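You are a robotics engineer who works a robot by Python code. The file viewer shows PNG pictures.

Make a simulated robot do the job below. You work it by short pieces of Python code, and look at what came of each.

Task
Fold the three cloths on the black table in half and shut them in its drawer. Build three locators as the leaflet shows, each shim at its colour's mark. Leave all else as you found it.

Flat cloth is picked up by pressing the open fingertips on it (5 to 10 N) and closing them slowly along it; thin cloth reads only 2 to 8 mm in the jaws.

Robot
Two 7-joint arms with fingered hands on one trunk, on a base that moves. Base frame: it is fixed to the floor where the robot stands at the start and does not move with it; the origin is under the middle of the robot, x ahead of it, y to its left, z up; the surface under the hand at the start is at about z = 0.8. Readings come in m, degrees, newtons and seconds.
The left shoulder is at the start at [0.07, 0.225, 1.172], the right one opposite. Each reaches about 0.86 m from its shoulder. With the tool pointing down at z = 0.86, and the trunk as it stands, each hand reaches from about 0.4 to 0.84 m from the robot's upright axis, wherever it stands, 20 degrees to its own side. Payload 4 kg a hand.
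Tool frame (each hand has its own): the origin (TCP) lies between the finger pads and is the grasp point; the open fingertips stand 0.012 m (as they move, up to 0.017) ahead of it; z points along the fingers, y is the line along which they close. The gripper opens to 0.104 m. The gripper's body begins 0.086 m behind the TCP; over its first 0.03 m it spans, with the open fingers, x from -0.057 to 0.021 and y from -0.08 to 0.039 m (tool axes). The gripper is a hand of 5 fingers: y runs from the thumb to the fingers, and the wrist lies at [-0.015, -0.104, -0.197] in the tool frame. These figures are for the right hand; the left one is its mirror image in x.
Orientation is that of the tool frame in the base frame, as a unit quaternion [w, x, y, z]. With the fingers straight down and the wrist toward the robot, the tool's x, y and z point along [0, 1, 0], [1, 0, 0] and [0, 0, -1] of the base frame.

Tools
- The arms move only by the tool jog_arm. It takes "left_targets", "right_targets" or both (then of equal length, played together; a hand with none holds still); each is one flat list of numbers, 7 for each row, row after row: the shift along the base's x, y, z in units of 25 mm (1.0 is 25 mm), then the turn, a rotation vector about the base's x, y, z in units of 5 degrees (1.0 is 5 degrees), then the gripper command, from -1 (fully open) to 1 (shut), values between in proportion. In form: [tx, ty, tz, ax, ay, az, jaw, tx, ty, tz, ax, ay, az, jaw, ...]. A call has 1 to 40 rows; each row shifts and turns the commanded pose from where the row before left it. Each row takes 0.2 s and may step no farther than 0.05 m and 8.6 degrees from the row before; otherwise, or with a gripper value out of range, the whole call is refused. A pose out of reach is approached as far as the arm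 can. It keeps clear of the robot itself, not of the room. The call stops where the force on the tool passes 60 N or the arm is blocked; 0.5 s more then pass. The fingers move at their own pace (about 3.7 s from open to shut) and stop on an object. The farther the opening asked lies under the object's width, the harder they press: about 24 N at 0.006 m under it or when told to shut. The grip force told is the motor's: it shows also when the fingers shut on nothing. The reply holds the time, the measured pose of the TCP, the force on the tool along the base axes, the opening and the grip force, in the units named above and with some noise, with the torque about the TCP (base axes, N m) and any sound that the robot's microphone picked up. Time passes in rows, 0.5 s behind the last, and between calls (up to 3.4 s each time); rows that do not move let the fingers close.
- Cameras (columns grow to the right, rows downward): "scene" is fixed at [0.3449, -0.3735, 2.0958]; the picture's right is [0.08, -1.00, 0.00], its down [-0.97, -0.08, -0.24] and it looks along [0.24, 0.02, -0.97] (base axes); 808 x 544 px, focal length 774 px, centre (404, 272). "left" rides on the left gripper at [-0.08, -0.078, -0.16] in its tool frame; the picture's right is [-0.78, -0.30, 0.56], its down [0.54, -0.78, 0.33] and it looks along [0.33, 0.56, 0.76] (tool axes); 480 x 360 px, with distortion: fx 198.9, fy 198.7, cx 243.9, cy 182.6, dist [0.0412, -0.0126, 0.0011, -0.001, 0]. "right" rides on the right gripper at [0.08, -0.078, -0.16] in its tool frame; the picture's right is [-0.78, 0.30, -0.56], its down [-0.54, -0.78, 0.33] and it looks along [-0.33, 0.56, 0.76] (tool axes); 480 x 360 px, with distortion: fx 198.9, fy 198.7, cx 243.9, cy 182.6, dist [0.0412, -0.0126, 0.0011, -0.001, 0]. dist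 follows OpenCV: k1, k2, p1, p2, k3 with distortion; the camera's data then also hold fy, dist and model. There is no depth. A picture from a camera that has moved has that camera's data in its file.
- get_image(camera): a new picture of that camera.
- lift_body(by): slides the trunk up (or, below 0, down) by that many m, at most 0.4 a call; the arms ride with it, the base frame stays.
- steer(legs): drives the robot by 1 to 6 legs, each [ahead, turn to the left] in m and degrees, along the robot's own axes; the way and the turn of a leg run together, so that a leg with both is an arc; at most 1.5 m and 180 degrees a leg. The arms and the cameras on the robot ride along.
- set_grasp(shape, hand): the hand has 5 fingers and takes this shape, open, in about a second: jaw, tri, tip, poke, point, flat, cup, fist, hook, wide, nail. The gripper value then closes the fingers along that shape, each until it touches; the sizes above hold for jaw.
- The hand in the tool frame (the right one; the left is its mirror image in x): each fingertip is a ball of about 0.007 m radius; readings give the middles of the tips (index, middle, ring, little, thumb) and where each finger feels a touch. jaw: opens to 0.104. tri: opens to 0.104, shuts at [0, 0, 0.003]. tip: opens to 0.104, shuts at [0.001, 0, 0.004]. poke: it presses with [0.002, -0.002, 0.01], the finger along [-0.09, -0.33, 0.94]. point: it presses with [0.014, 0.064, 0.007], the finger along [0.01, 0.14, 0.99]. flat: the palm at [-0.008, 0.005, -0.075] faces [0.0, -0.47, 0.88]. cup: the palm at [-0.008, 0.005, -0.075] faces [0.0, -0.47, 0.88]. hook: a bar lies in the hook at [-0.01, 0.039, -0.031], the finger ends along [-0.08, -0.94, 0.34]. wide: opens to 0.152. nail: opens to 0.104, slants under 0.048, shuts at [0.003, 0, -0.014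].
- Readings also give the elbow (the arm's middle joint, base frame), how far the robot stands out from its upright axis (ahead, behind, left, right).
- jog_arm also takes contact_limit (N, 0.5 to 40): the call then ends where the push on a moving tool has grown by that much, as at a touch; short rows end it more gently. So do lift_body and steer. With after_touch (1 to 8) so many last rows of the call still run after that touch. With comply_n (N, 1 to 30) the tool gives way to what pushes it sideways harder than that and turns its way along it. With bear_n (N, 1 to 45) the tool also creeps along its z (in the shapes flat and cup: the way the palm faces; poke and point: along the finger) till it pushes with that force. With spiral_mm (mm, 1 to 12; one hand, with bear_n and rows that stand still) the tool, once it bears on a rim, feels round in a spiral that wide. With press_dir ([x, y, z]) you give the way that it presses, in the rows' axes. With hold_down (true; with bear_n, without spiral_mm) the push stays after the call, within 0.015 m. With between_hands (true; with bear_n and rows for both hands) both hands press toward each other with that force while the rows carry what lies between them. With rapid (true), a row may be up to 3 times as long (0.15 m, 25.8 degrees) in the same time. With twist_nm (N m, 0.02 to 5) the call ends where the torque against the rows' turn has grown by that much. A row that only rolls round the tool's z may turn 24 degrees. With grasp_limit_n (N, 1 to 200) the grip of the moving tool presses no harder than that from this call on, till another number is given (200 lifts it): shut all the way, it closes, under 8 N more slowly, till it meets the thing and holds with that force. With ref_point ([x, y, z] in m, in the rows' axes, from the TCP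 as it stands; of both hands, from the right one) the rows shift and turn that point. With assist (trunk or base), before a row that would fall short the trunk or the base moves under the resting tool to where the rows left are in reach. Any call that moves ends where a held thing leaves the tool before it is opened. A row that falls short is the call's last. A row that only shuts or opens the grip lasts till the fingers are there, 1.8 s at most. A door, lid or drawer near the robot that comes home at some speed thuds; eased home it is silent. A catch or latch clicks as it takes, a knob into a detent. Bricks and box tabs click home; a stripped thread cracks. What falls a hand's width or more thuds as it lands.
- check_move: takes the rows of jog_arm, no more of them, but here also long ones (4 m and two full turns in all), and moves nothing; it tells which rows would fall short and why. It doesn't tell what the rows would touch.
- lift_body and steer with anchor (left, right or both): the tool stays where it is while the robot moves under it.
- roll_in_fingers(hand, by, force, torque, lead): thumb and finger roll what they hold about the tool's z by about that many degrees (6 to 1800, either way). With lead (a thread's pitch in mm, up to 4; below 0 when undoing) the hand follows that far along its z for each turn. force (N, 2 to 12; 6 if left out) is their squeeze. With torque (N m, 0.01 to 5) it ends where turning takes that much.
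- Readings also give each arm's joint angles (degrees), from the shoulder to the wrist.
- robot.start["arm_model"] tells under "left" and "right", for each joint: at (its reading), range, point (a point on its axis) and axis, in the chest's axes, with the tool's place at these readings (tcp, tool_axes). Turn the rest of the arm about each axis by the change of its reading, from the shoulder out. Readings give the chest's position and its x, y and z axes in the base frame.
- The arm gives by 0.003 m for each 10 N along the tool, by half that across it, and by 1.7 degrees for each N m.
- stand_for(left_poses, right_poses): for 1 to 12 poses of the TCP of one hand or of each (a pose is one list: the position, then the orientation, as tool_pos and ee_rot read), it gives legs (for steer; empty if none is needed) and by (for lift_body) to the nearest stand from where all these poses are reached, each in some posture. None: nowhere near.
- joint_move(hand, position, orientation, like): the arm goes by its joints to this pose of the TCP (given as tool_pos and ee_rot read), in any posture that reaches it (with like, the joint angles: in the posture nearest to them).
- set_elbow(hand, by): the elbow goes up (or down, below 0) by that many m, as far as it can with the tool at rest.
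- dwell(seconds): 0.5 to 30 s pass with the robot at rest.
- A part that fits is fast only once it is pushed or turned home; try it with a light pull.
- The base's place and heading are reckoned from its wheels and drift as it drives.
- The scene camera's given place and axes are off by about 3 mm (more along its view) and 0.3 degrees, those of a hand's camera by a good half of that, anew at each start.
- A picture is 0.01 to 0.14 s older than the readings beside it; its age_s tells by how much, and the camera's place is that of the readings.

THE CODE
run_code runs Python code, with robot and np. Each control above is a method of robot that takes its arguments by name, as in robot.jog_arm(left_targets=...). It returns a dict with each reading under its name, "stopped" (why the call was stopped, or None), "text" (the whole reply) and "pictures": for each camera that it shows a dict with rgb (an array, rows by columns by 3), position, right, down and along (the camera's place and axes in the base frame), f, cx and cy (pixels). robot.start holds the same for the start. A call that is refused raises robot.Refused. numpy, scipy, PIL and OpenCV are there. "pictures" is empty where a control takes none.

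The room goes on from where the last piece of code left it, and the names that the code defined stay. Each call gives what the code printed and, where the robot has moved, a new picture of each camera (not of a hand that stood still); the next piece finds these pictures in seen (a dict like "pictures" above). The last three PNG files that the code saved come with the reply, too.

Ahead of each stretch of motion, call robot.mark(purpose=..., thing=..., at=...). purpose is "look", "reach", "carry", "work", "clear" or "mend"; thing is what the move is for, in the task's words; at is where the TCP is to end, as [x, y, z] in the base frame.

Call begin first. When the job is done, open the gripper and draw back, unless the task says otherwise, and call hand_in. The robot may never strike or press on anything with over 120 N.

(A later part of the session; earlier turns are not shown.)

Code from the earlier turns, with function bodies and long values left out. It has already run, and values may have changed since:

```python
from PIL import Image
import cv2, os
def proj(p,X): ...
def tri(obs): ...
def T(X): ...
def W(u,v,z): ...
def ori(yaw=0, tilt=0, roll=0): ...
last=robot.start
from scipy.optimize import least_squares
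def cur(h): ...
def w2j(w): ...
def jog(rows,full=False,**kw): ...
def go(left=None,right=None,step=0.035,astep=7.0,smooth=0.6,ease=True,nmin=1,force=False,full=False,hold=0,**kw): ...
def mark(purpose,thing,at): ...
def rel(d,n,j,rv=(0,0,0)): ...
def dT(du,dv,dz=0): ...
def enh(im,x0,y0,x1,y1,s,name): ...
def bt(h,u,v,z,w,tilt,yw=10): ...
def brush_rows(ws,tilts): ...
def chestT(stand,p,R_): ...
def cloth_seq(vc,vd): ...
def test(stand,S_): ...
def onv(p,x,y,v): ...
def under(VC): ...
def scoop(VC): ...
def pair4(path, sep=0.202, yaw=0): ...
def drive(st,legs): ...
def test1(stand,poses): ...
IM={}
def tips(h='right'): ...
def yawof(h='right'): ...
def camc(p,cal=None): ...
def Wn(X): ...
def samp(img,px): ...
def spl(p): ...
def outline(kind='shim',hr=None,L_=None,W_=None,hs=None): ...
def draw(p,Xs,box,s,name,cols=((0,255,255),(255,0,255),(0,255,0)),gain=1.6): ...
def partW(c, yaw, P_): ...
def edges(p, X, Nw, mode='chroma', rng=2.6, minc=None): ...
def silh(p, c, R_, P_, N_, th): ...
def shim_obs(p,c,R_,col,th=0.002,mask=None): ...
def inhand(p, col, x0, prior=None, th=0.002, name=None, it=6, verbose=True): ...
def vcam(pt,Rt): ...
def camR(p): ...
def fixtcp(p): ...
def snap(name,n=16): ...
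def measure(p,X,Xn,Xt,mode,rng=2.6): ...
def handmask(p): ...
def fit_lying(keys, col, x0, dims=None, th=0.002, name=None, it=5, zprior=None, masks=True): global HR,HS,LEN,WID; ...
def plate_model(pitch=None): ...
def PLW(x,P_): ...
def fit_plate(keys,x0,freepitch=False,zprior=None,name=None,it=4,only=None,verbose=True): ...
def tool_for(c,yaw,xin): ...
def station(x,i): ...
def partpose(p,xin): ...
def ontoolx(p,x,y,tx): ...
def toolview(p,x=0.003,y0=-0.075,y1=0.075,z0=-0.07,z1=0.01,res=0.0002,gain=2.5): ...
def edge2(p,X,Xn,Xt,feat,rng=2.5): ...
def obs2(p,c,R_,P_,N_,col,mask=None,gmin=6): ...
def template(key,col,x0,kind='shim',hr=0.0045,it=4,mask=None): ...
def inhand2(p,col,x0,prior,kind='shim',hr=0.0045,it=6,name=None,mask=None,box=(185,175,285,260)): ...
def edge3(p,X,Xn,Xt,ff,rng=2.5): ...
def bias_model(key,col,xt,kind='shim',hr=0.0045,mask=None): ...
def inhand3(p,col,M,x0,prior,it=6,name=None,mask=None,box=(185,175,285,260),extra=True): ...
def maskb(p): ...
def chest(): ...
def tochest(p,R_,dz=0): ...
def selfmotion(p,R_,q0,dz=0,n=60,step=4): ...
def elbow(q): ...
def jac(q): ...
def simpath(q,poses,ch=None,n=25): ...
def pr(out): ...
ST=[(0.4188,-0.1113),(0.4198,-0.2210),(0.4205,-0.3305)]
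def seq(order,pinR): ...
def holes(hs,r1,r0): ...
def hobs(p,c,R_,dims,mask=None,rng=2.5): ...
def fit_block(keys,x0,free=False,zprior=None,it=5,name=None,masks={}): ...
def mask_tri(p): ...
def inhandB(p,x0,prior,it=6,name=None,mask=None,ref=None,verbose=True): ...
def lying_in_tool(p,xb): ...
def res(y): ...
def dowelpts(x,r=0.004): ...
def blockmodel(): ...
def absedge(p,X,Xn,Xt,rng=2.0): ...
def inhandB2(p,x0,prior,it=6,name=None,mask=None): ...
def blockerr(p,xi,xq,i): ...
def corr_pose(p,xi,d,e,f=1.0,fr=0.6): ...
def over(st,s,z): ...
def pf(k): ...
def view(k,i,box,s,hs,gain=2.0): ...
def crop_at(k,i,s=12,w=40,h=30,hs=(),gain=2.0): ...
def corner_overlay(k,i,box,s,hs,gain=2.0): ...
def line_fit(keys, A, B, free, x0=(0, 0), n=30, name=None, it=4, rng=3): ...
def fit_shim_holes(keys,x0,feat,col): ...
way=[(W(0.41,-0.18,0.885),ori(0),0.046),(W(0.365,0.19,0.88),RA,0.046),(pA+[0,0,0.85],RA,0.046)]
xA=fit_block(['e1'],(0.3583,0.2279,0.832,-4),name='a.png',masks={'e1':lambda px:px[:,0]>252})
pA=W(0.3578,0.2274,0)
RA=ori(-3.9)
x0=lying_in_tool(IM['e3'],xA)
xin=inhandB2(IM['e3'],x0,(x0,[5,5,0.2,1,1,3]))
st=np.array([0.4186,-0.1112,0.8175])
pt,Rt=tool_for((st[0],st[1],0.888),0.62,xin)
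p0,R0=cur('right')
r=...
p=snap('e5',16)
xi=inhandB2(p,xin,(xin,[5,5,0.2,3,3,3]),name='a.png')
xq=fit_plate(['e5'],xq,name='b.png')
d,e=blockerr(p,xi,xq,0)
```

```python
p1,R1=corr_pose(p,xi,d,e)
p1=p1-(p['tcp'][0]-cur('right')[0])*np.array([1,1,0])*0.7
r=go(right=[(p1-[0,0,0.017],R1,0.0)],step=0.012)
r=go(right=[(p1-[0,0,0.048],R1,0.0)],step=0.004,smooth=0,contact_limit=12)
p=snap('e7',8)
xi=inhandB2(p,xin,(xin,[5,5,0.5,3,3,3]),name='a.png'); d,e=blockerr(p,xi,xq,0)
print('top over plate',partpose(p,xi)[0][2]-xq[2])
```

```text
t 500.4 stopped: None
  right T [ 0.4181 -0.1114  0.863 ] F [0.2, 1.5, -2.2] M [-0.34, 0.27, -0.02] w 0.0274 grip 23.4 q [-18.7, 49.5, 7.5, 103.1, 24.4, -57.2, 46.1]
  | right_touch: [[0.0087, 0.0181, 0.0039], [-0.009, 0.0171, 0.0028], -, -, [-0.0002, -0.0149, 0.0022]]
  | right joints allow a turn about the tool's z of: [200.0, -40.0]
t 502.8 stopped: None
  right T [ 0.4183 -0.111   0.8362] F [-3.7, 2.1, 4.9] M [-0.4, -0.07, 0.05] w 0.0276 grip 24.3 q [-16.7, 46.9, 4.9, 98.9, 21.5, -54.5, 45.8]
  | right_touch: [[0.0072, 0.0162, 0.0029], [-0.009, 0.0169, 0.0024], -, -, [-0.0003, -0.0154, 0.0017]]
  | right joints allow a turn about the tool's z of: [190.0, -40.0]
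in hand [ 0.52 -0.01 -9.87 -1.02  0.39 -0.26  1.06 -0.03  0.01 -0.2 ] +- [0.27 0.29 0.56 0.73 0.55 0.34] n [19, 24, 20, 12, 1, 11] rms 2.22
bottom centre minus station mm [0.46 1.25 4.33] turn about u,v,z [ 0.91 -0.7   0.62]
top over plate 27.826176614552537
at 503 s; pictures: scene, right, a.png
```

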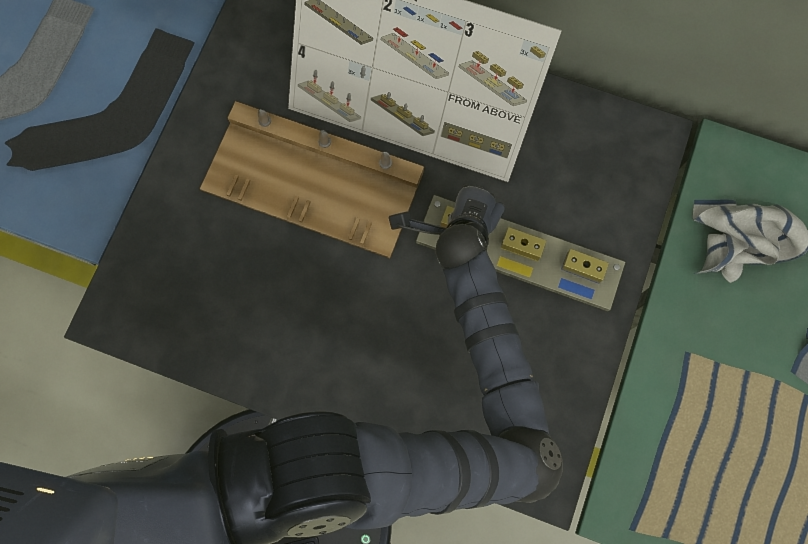

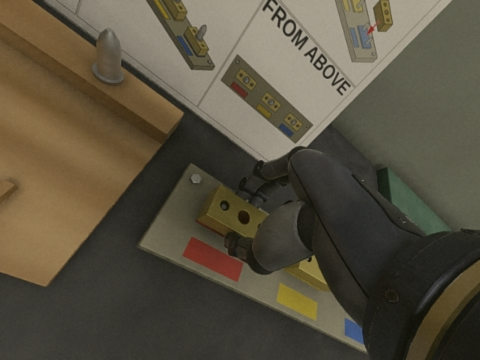

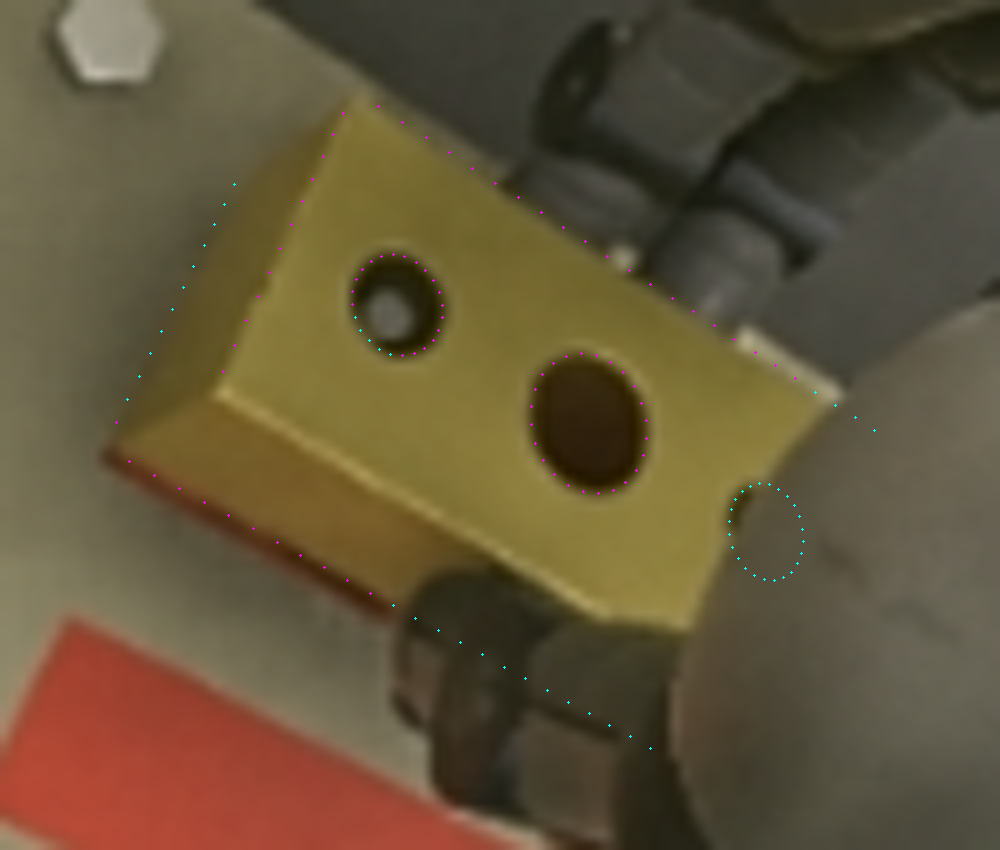

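```python
def pincrop(k,uv,s=10,w=32):
    p=IM[k]; q=proj(p,W(uv[0],uv[1],0.85))[0].astype(int); x0=int(np.clip(q[0]-w,0,480-2*w)); y0=int(np.clip(q[1]-w,0,360-2*w))
    a=cv2.resize(np.clip(p['rgb'][y0:y0+2*w,x0:x0+2*w]*1.9,0,255).astype(np.uint8),None,fx=s,fy=s,interpolation=cv2.INTER_CUBIC)
    cv2.putText(a,'%s %d,%d'%(k,x0,y0),(2,14),0,0.55,(255,0,255)); return a
P1=(0.476,0.052)
Image.fromarray(np.vstack([np.hstack([pincrop(k,P1) for k in ks]) for ks in (('e7','e5','c1'),('d1','d2','b1'))])).save('a.png')
```

```text
at 503 s; pictures: a.png
```

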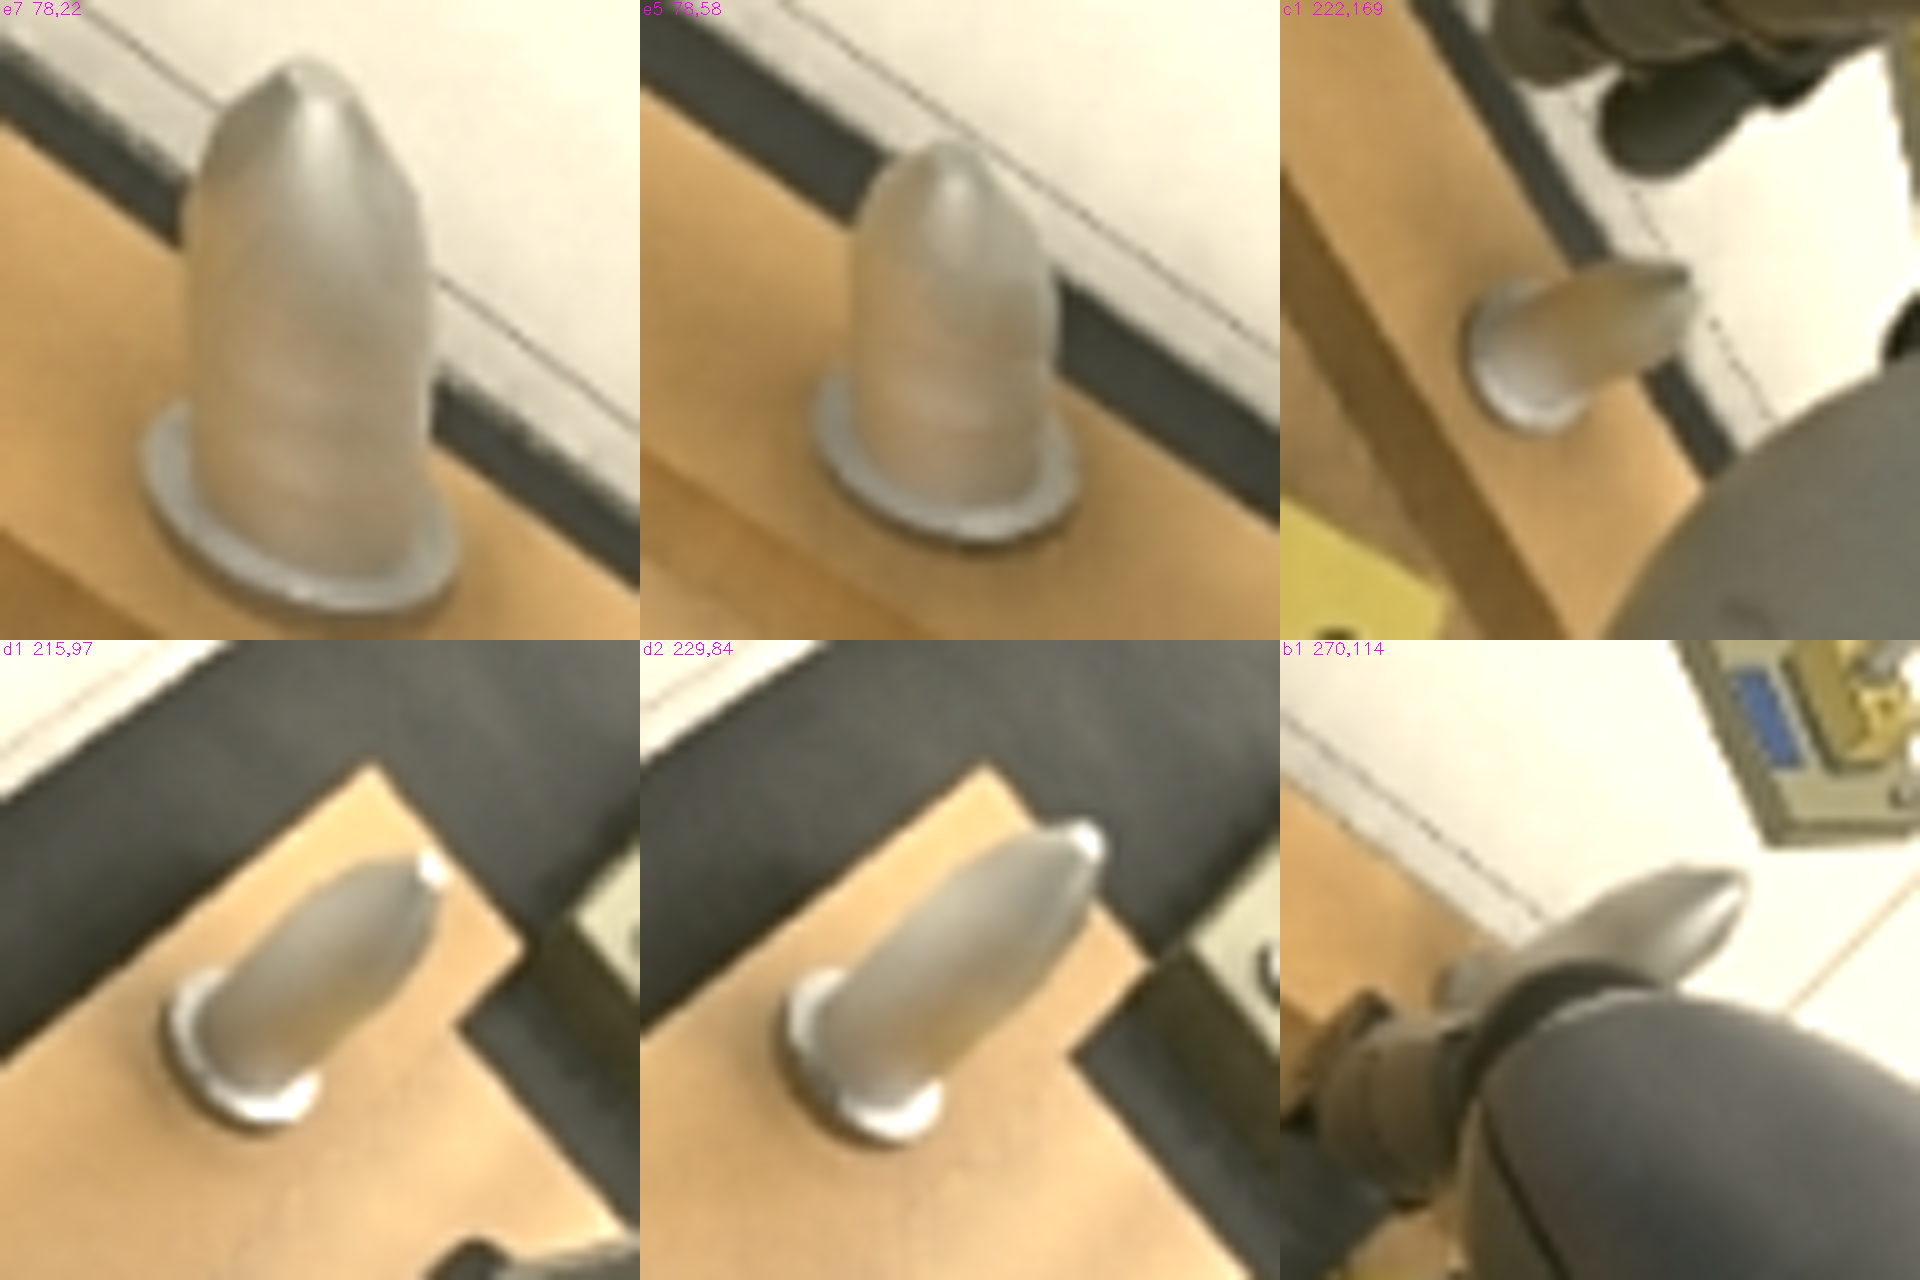

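```python
tipobs=[(IM['e7'],78+310/10,22+76/10),(IM['e5'],78+(947-640)/10,58+155/10),(IM['d1'],215+431/10,97+(868-640)/10),(IM['d2'],229+(1084-640)/10,84+(841-640)/10)]
X,e=tri(tipobs); print(T(X).round(4),np.round(e,4))
A_=np.linspace(0,2*np.pi,48,endpoint=False); CN=np.stack([np.cos(A_),np.sin(A_),0*A_],1); CT=np.cross([0,0,1],CN)
def collar_obs(p,c,r,axis=None,mask=None,rng=2.5):
    # outer rim of the collar's top face, on the camera's side of the body
    X=c+CN*r; m,n,g,ins,out=edge2(p,X,X+CN*0.001,X+CT*0.001,np.array([0,0,1.]),rng)
    v=np.array(p['position'])-c; v[2]=0; v/=np.linalg.norm(v)
    ok=(g>6)&(CN@v>-0.25)&(ins[:,2]>0.72*ins[:,0])
    if mask is not None: ok&=~mask(proj(p,X))
    return ok,m,n
def fit_collar(keys,x0,r=None,zprior=None,name=None,masks={},it=5):
    x=np.r_[np.array(x0[:3])*1000,11.0 if r is None else r*1000]
    for i in range(it):
        obs=[(IM[k],)+collar_obs(IM[k],W(*x[:3]/1000),x[3]/1000,mask=masks.get(k)) for k in keys]
        def res(y):
            e=[((proj(p,W(*y[:3]/1000)+CN[ok]*y[3]/1000)-m[ok])*n[ok]).sum(1)/0.2 for p,ok,m,n in obs if ok.any()]
            if r is not None: e.append([(y[3]-r*1000)/0.05])
            if zprior: e.append([(y[2]-zprior*1000)/0.1])
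            return np.concatenate(e)
        s_=least_squares(res,x,loss='soft_l1'); x=s_.x
    print('collar',x.round(2),[int(o[1].sum()) for o in obs],'rms',round(float(np.sqrt(np.mean(s_.fun**2)))*0.2,2))
    if name:
        p,ok=obs[-1][:2]; c=W(*x[:3]/1000); q=proj(p,c)[0].astype(int); b=(int(np.clip(q[0]-40,0,400)),int(np.clip(q[1]-45,0,280)))
        draw(p,[c+CN*x[3]/1000,c+CN[ok]*x[3]/1000],(b[0],b[1],b[0]+80,b[1]+80),11,name,gain=1.9)
    return x
x=fit_collar(['e7','e5','c1','d1','d2'],(0.477,0.052,0.832),name='a.png')
x=fit_collar(['c1','c2','b1','b3','d1','d2'],(0.476,0.167,0.832),name='b.png')
x=fit_collar(['c1','y_pre','y2','y3','e1'],(0.475,0.283,0.832),name='c.png')
```

```text
[0.4757 0.0532 0.8712] [0.0004 0.0005 0.0004 0.0006]
collar [475.53  52.47 832.01  10.98] [28, 28, 19, 25, 27] rms 0.25
collar [474.64 167.71 832.46  11.13] [27, 27, 25, 24, 28, 28] rms 0.36
collar [474.16 282.42 831.77  10.99] [18, 26, 27, 28, 20] rms 0.47
at 503 s; pictures: a.png, b.png, c.png
```

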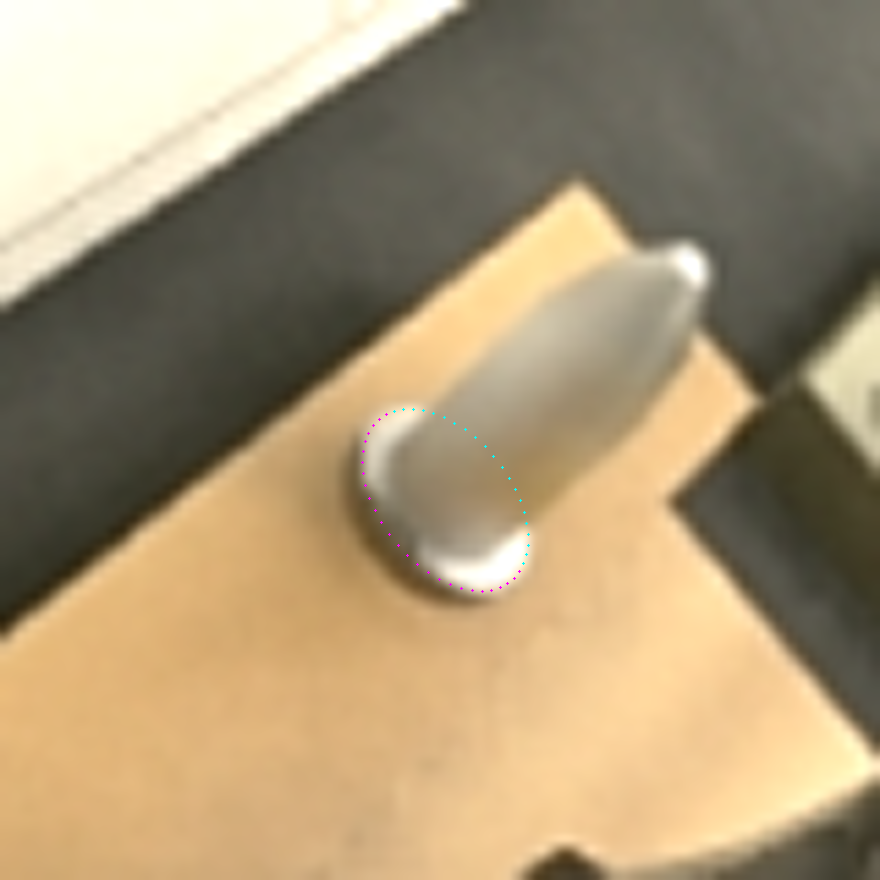

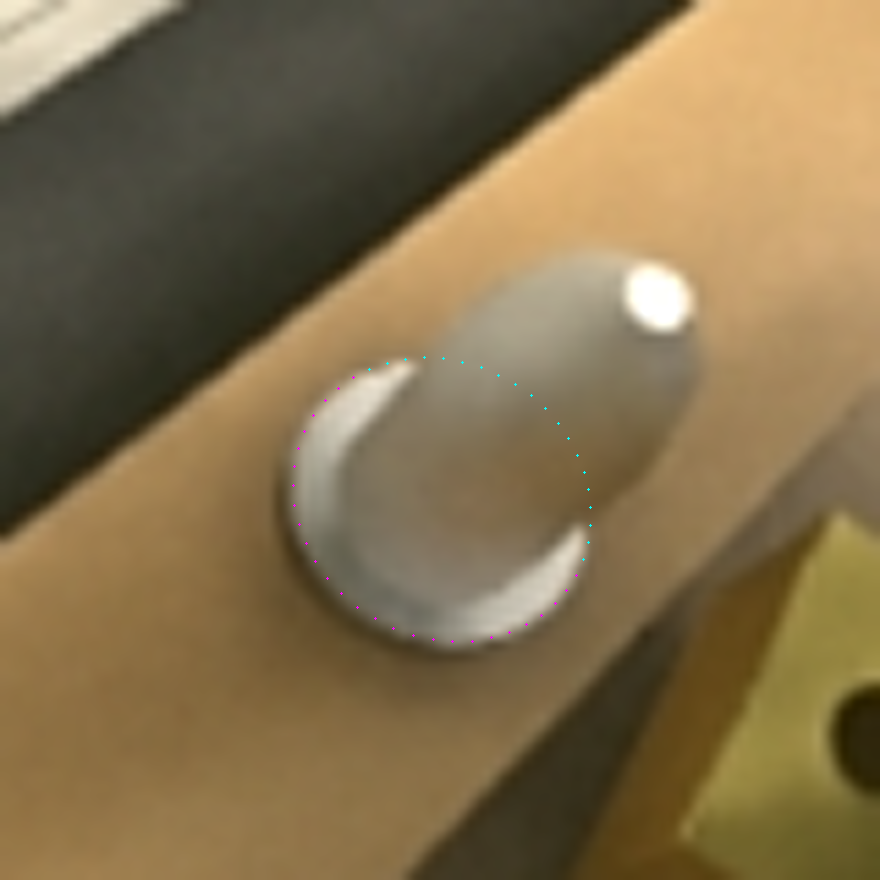

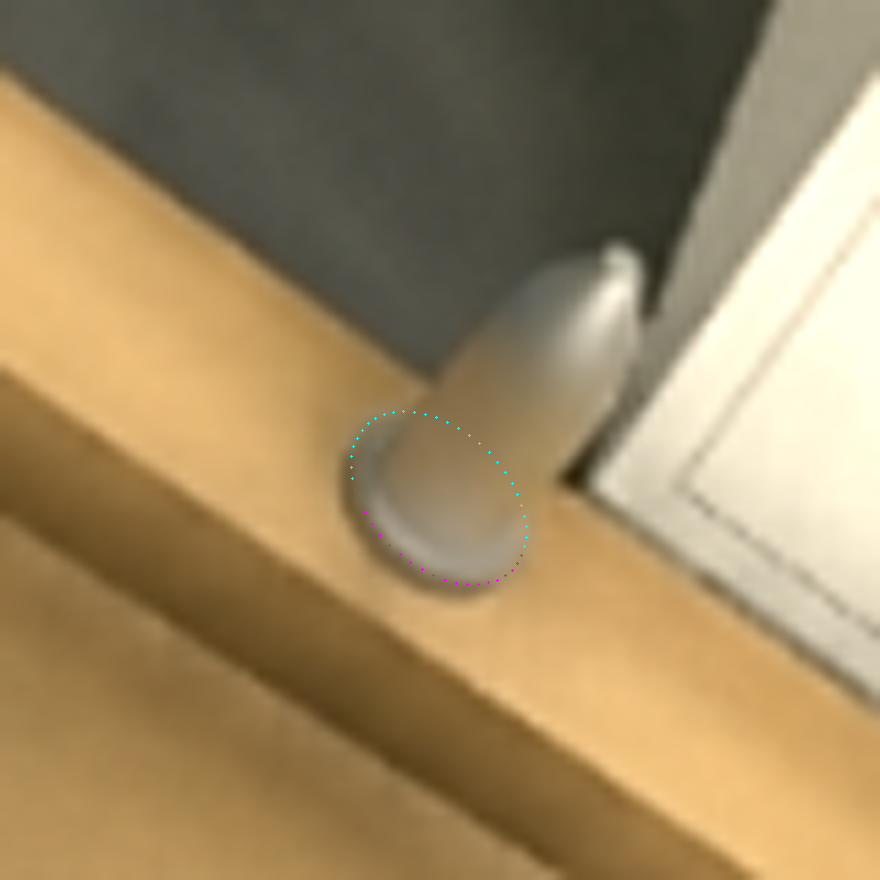

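```python
PINS=[(0.4755,0.0525),(0.4746,0.1677),(0.4742,0.2824)]
for yp,ys in ((0,0),(15,0),(20,10)):
    S=[];lab=[]
    for (u,v),i in zip(PINS,(2,1,0)):
        S+=[(W(u-0.01,v-0.04,0.885),ori(yp)),(W(u,v,0.8475),ori(yp)),(W(u,v,0.885),ori(yp)),(W(*ST[i],0.90),ori(ys)),(W(*ST[i],0.865),ori(ys)),(W(*ST[i],0.92),ori(ys))]
        lab+=['','pin','','','pst%d'%i,'']
    out=simpath(last['right_joint angles'],S,n=10); print(yp,ys); sm=9;mm=999
    for o,l in zip(out,lab):
        sm=min(sm,o[1]);mm=min(mm,o[2])
        if l: print('  ',l,o[0].round(0),'smin %.3f margin %.0f err %.4f'%(sm,mm,o[3]),elbow(o[0]).round(2)); sm=9;mm=999
```

```text
0 0
   pin [ 15.  33. -15.  86.   8. -68.  48.] smin 0.119 margin 43 err 0.0000 [ 0.14 -0.17  1.04]
   pst2 [-44.  54.  34.  83.  58. -36.  13.] smin 0.070 margin 18 err 0.0000 [ 0.02 -0.37  1.16]
   pin [ 30.  25. -30.  75.   4. -70.  58.] smin 0.071 margin 16 err 0.0000 [ 0.18 -0.09  1.05]
   pst1 [-42.  64.  18.  97.  36. -39.  51.] smin 0.085 margin 17 err 0.0000 [ 0.07 -0.37  1.19]
   pin [ 45.  12. -43.  52.   3. -67.  66.] smin 0.055 margin 14 err 0.0000 [0.2  0.01 1.09]
   pst0 [-15.  71. -15. 103.  24. -49.  74.] smin 0.058 margin 35 err 0.0000 [ 0.13 -0.34  1.19]
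15 0
   pin [ 14.  38. -16.  86.  20. -59.  34.] smin 0.117 margin 45 err 0.0000 [ 0.15 -0.19  1.06]
   pst2 [-45.  56.  33.  83.  58. -35.  14.] smin 0.067 margin 16 err 0.0000 [ 0.03 -0.37  1.17]
   pin [ 29.  29. -31.  76.  13. -62.  44.] smin 0.068 margin 14 err 0.0000 [ 0.18 -0.11  1.06]
   pst1 [-43.  65.  18.  97.  35. -38.  53.] smin 0.079 margin 16 err 0.0000 [ 0.07 -0.37  1.2 ]
   pin [ 44.  16. -44.  57.  11. -60.  52.] smin 0.045 margin 13 err 0.0000 [ 0.2  -0.01  1.09]
   pst0 [-13.  72. -17. 103.  24. -49.  76.] smin 0.058 margin 36 err 0.0000 [ 0.13 -0.34  1.2 ]
20 10
   pin [ 14.  40. -17.  85.  25. -56.  29.] smin 0.114 margin 45 err 0.0000 [ 0.15 -0.2   1.06]
   pst2 [-48.  59.  32.  79.  77. -31.  -7.] smin 0.056 margin 13 err 0.0000 [ 0.04 -0.38  1.19]
   pin [ 30.  31. -33.  76.  18. -59.  40.] smin 0.057 margin 10 err 0.0000 [ 0.19 -0.12  1.06]
   pst1 [-54.  74.  19.  94.  42. -24.  50.] smin 0.048 margin 3 err 0.0000 [ 0.1  -0.37  1.24]
   pin [-94. 166.  34.  57.  63. -28.  97.] smin 0.043 margin -28 err 0.0000 [0.27 0.05 1.27]
   pst0 [-71. 104.  17. 102.  10. -30. 114.] smin 0.046 margin -27 err 0.0000 [ 0.22 -0.29  1.32]
at 503 s; pictures: none, as the robot has not moved
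```

```python
mark('clear','block',W(0.4183,-0.111,0.87))
r=jog({'right':rel([0,0,0.003],1,1.0)+[[0]*6+[w2j(0.044)]]+rel([0,0,0.03],2,w2j(0.044))})
R0_=ori(0)
def pintcp(uv,z): return W(uv[0],uv[1],z)-R0_.apply([0,0.0018,0])
mark('reach','pin',pintcp(PINS[0],0.8475))
r=go(right=[(W(0.43,-0.08,0.885),R0_,0.04),(pintcp(PINS[0],0.886)+dT(-0.003,-0.03),R0_,0.034),(pintcp(PINS[0],0.872),R0_,0.034)],step=0.03,smooth=0.4,hold=1)
p=snap('f1',12)
print(last['right_fingertips'],T(p['tcp'][0]))
x=fit_collar(['f1'],(0.4755,0.0525,0.832),r=0.011,zprior=0.832,name='a.png')
```

```text
t 504.8 stopped: None
  right T [ 0.4174 -0.1109  0.8646] F [-0.1, 0.4, 1.0] M [-0.4, 0.11, -0.07] w 0.0458 grip 0.1 q [-18.4, 50.0, 7.1, 103.4, 24.3, -58.1, 47.2]
  | right joints allow a turn about the tool's z of: [200.0, -40.0]
t 506.8 stopped: None
  right T [0.4742 0.053  0.8728] F [1.1, 0.3, 0.4] M [-0.14, 0.15, 0.05] w 0.0338 grip 0.1 q [15.8, 34.9, -14.8, 90.1, 10.2, -71.5, 48.5]
  | right joints allow a turn about the tool's z of: [120.0, -130.0]
[[0.0084, 0.0238, 0.0031], [-0.0094, 0.0244, 0.0034], [-0.025, -0.0066, -0.0557], [-0.0369, -0.0093, -0.0617], [0.0002, -0.0252, 0.0028]] [0.4749 0.0535 0.8729]
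collar [476.21  51.56 832.    11.  ] [21] rms 0.06
at 507 s; pictures: scene, right, a.png
```

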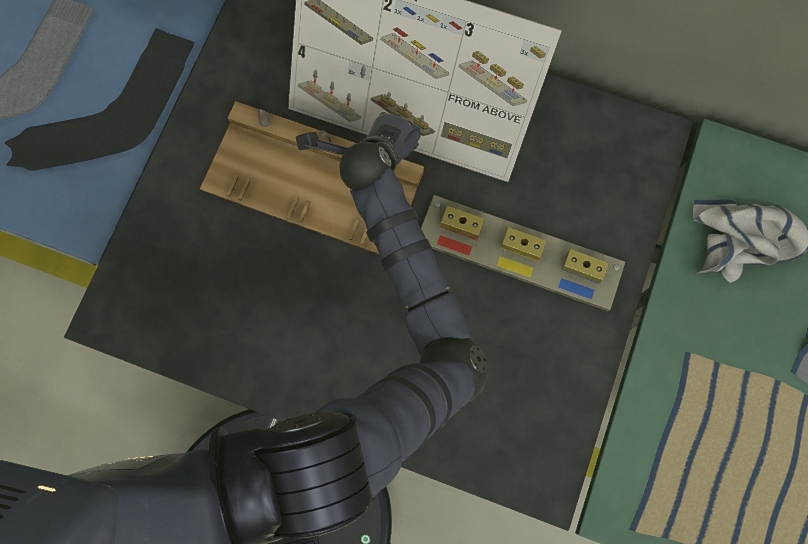

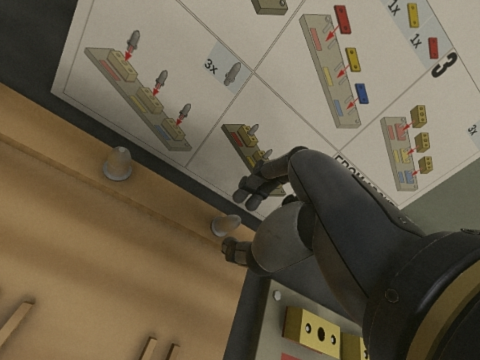

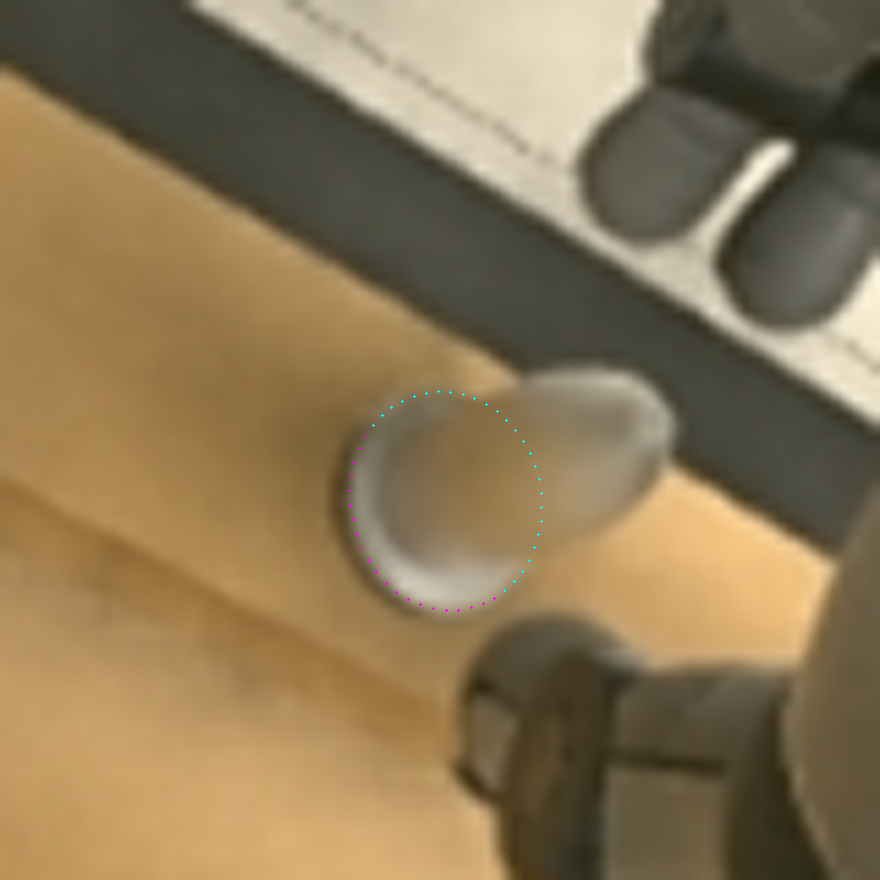

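```python
r=go(right=[(W(0.4731,0.0517,0.8475),R0_,0.030)],step=0.008,contact_limit=6)
p=snap('f2',8)
x2=fit_collar(['f1','f2'],(0.476,0.052,0.832),r=0.011,name='a.png')
assert r['stopped'] is None
r=jog({'right':[[0]*6+[w2j(0.02)]]+[[0]*6+[1.0]]*2},grasp_limit_n=15)
print(last['right_fingertips'])
p=snap('f3',12); print(T(p['tcp'][0]))
enh(p,190,175,290,265,10,'b.png')
```

```text
t 508.3 stopped: None
  right T [0.4726 0.0518 0.8471] F [0.4, 1.6, 1.1] M [-0.15, 0.42, -0.08] w 0.0299 grip 0.1 q [14.8, 33.5, -15.3, 86.9, 8.3, -67.9, 49.5]
  | right joints allow a turn about the tool's z of: [110.0, -120.0]
collar [476.94  50.82 829.9   11.01] [21, 23] rms 0.12
t 510.4 stopped: None
  right T [0.4728 0.0516 0.8471] F [0.5, 1.6, 1.8] M [-0.16, 0.42, -0.07] w 0.0083 grip 14.8 q [14.8, 33.5, -15.3, 86.9, 8.3, -67.8, 49.5]
  | left_mean force: [-0.08, 0.07, 1.01]
  | right_mean force: [0.33, 1.32, 1.49]
  | right_touch: [[0.0064, 0.0115, 0.0047], [-0.0049, 0.005, 0.0022], -, -, [0.0021, -0.0033, 0.002]]
  | right joints allow a turn about the tool's z of: [110.0, -120.0]
[[0.0089, 0.0157, 0.0043], [-0.0097, 0.0064, 0.0017], [-0.0254, -0.0066, -0.0626], [-0.0354, -0.0072, -0.0679], [0.0015, -0.0089, 0.0018]]
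[0.4735 0.0521 0.8474]
at 510 s; pictures: scene, right, a.png, b.png
```

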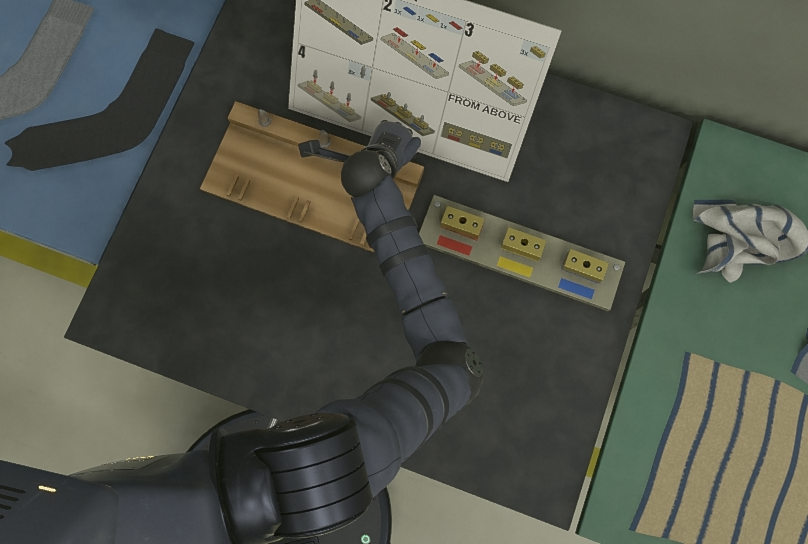

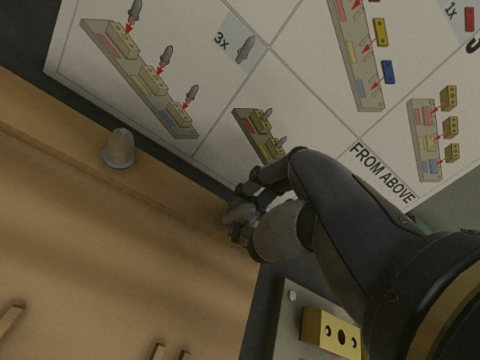

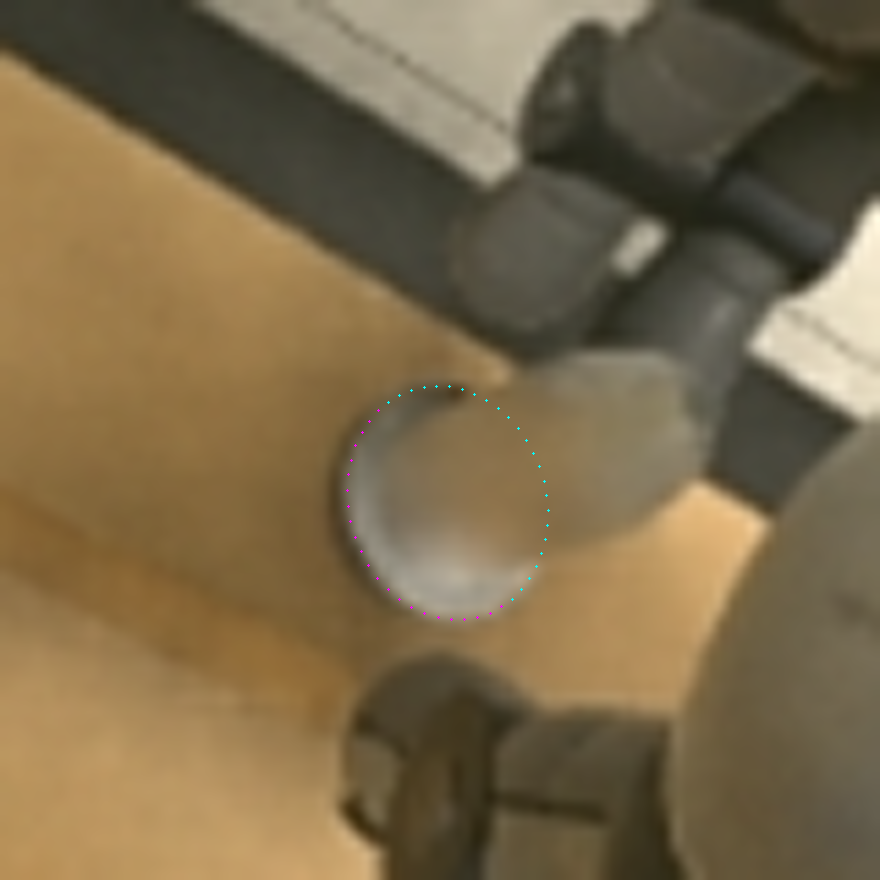

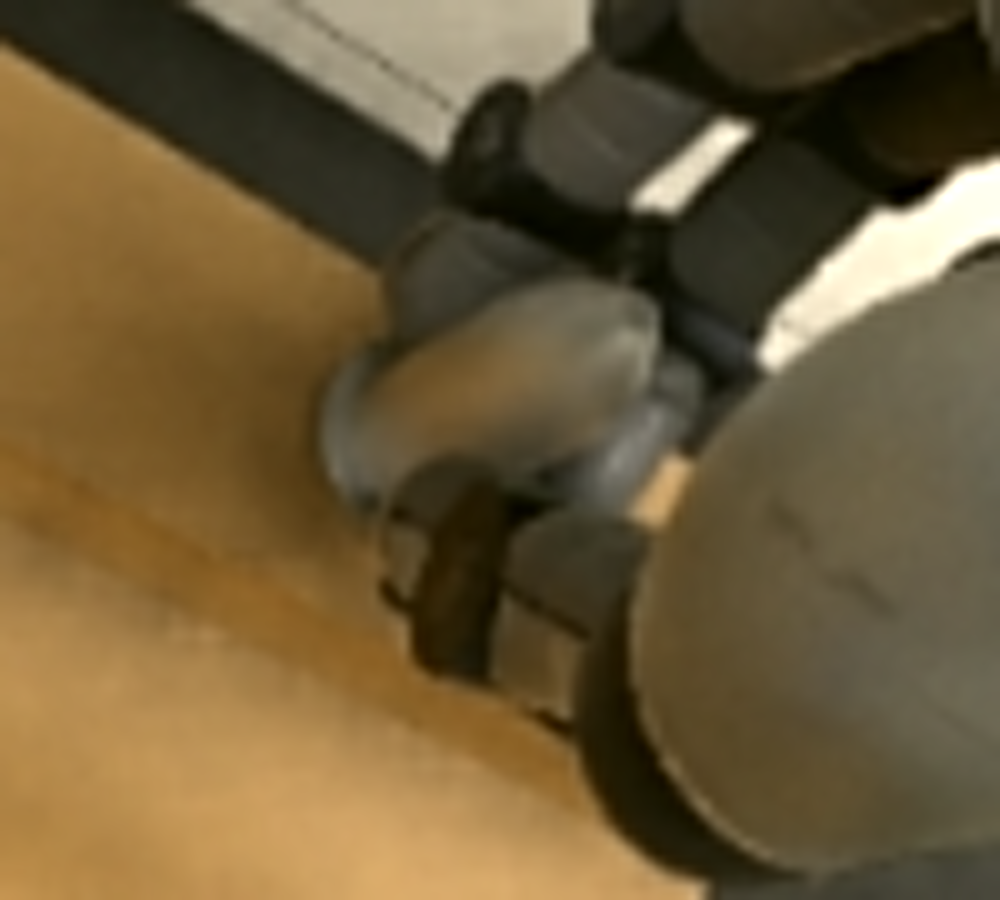

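```python
PROF=[(0.0,0.008),(0.005,0.008),(0.010,0.008),(0.015,0.008),(0.02,0.008),(0.025,0.0078),(0.03,0.0064),(0.035,0.0044),(0.0395,0.0019)]
def pinpts(p,c,ax):
    ax=ax/np.linalg.norm(ax); e1=np.cross(ax,[0,1,0]); e1/=np.linalg.norm(e1); e2=np.cross(ax,e1)
    ring=lambda h,r,n=36:c+ax*h+r*(np.cos(np.linspace(0,6.283,n,endpoint=False))[:,None]*e1+np.sin(np.linspace(0,6.283,n,endpoint=False))[:,None]*e2)
    sil=[]
    for h in np.linspace(0,0.0395,30):
        r=np.interp(h,*zip(*PROF)); X=c+ax*h; s=np.cross(ax,X-np.array(p['position'])); s/=np.linalg.norm(s); sil+=[X+s*r,X-s*r]
    for h in np.linspace(-0.022,-0.004,10):
        X=c+ax*h; s=np.cross(ax,X-np.array(p['position'])); s/=np.linalg.norm(s); sil+=[X+s*0.006,X-s*0.006]
    return [np.r_[ring(0,0.011),ring(0.0395,0.0019,10)],np.array(sil),np.r_[ring(-0.004,0.011),ring(-0.022,0.006,18)]]
c0=W(0.4764,0.0514,0.8312); up=np.array([0,0,1.])
BOX=(210,190,270,240)
Image.fromarray(np.hstack([draw(IM[k],pinpts(IM[k],c0,up),BOX,16,None,gain=2.6) for k in ('f2','f3')])).save('a.png')
Image.fromarray(np.hstack([draw(IM[k],[],BOX,16,None,gain=2.6) for k in ('f2','f3')])).save('b.png')
```

```text
at 510 s; pictures: a.png, b.png
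```

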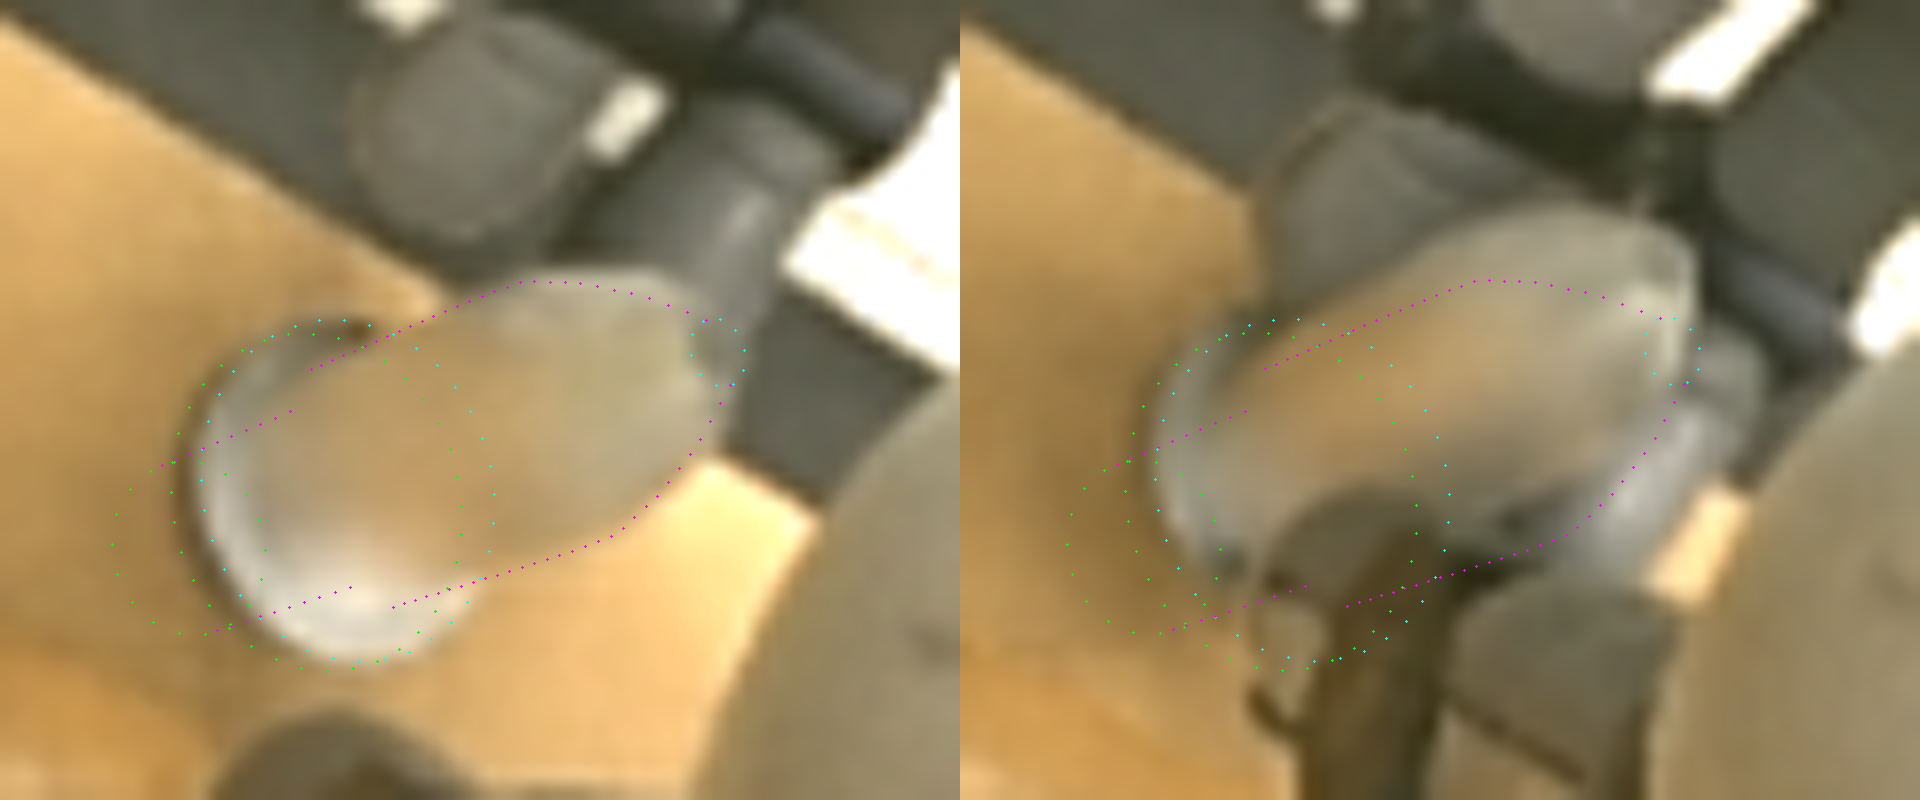

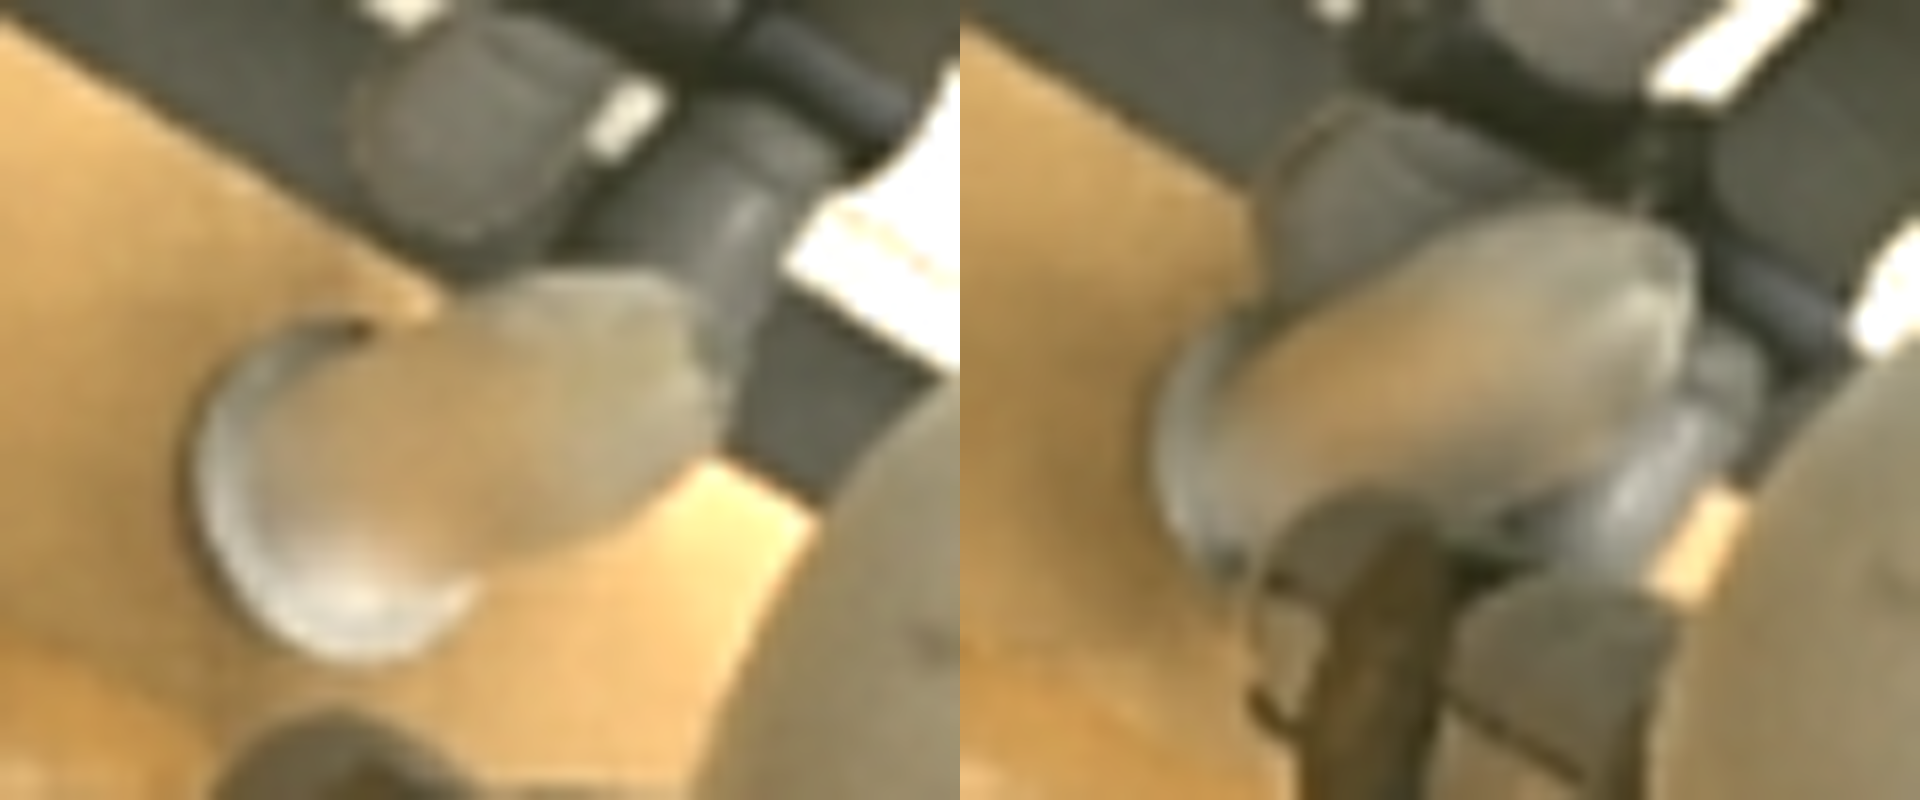

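```python
mark('carry','pin',W(0.419,-0.333,0.866))
r=jog({'right':rel(dT(0.001,0.0007,0.024),4,1.0)+rel(dT(-0.004,-0.002,0.022),2,1.0)})
print(last['right_fingertips'])
p=snap('f4',16); print(T(p['tcp'][0]))
Image.fromarray(np.hstack([draw(IM[k],[],BOX,16,None,gain=2.6) for k in ('f3','f4')])).save('b.png')
```

```text
t 512.1 stopped: None
  right T [0.4702 0.0497 0.8931] F [-0.4, 0.8, -2.6] M [-0.27, 0.07, -0.26] w 0.0085 grip 15.2 q [15.9, 36.4, -14.3, 93.6, 11.6, -75.0, 49.0]
  | right_touch: [[0.0083, 0.0106, 0.0037], [-0.0047, 0.0052, 0.0029], -, -, [0.0022, -0.0026, 0.0016]]
  | right joints allow a turn about the tool's z of: [130.0, -140.0]
[[0.0099, 0.0147, 0.0039], [-0.0093, 0.0056, 0.0025], [-0.0249, -0.0038, -0.0659], [-0.0361, -0.0059, -0.0714], [0.001, -0.0077, 0.0022]]
[0.4711 0.0502 0.8931]
at 512 s; pictures: scene, right, b.png
```

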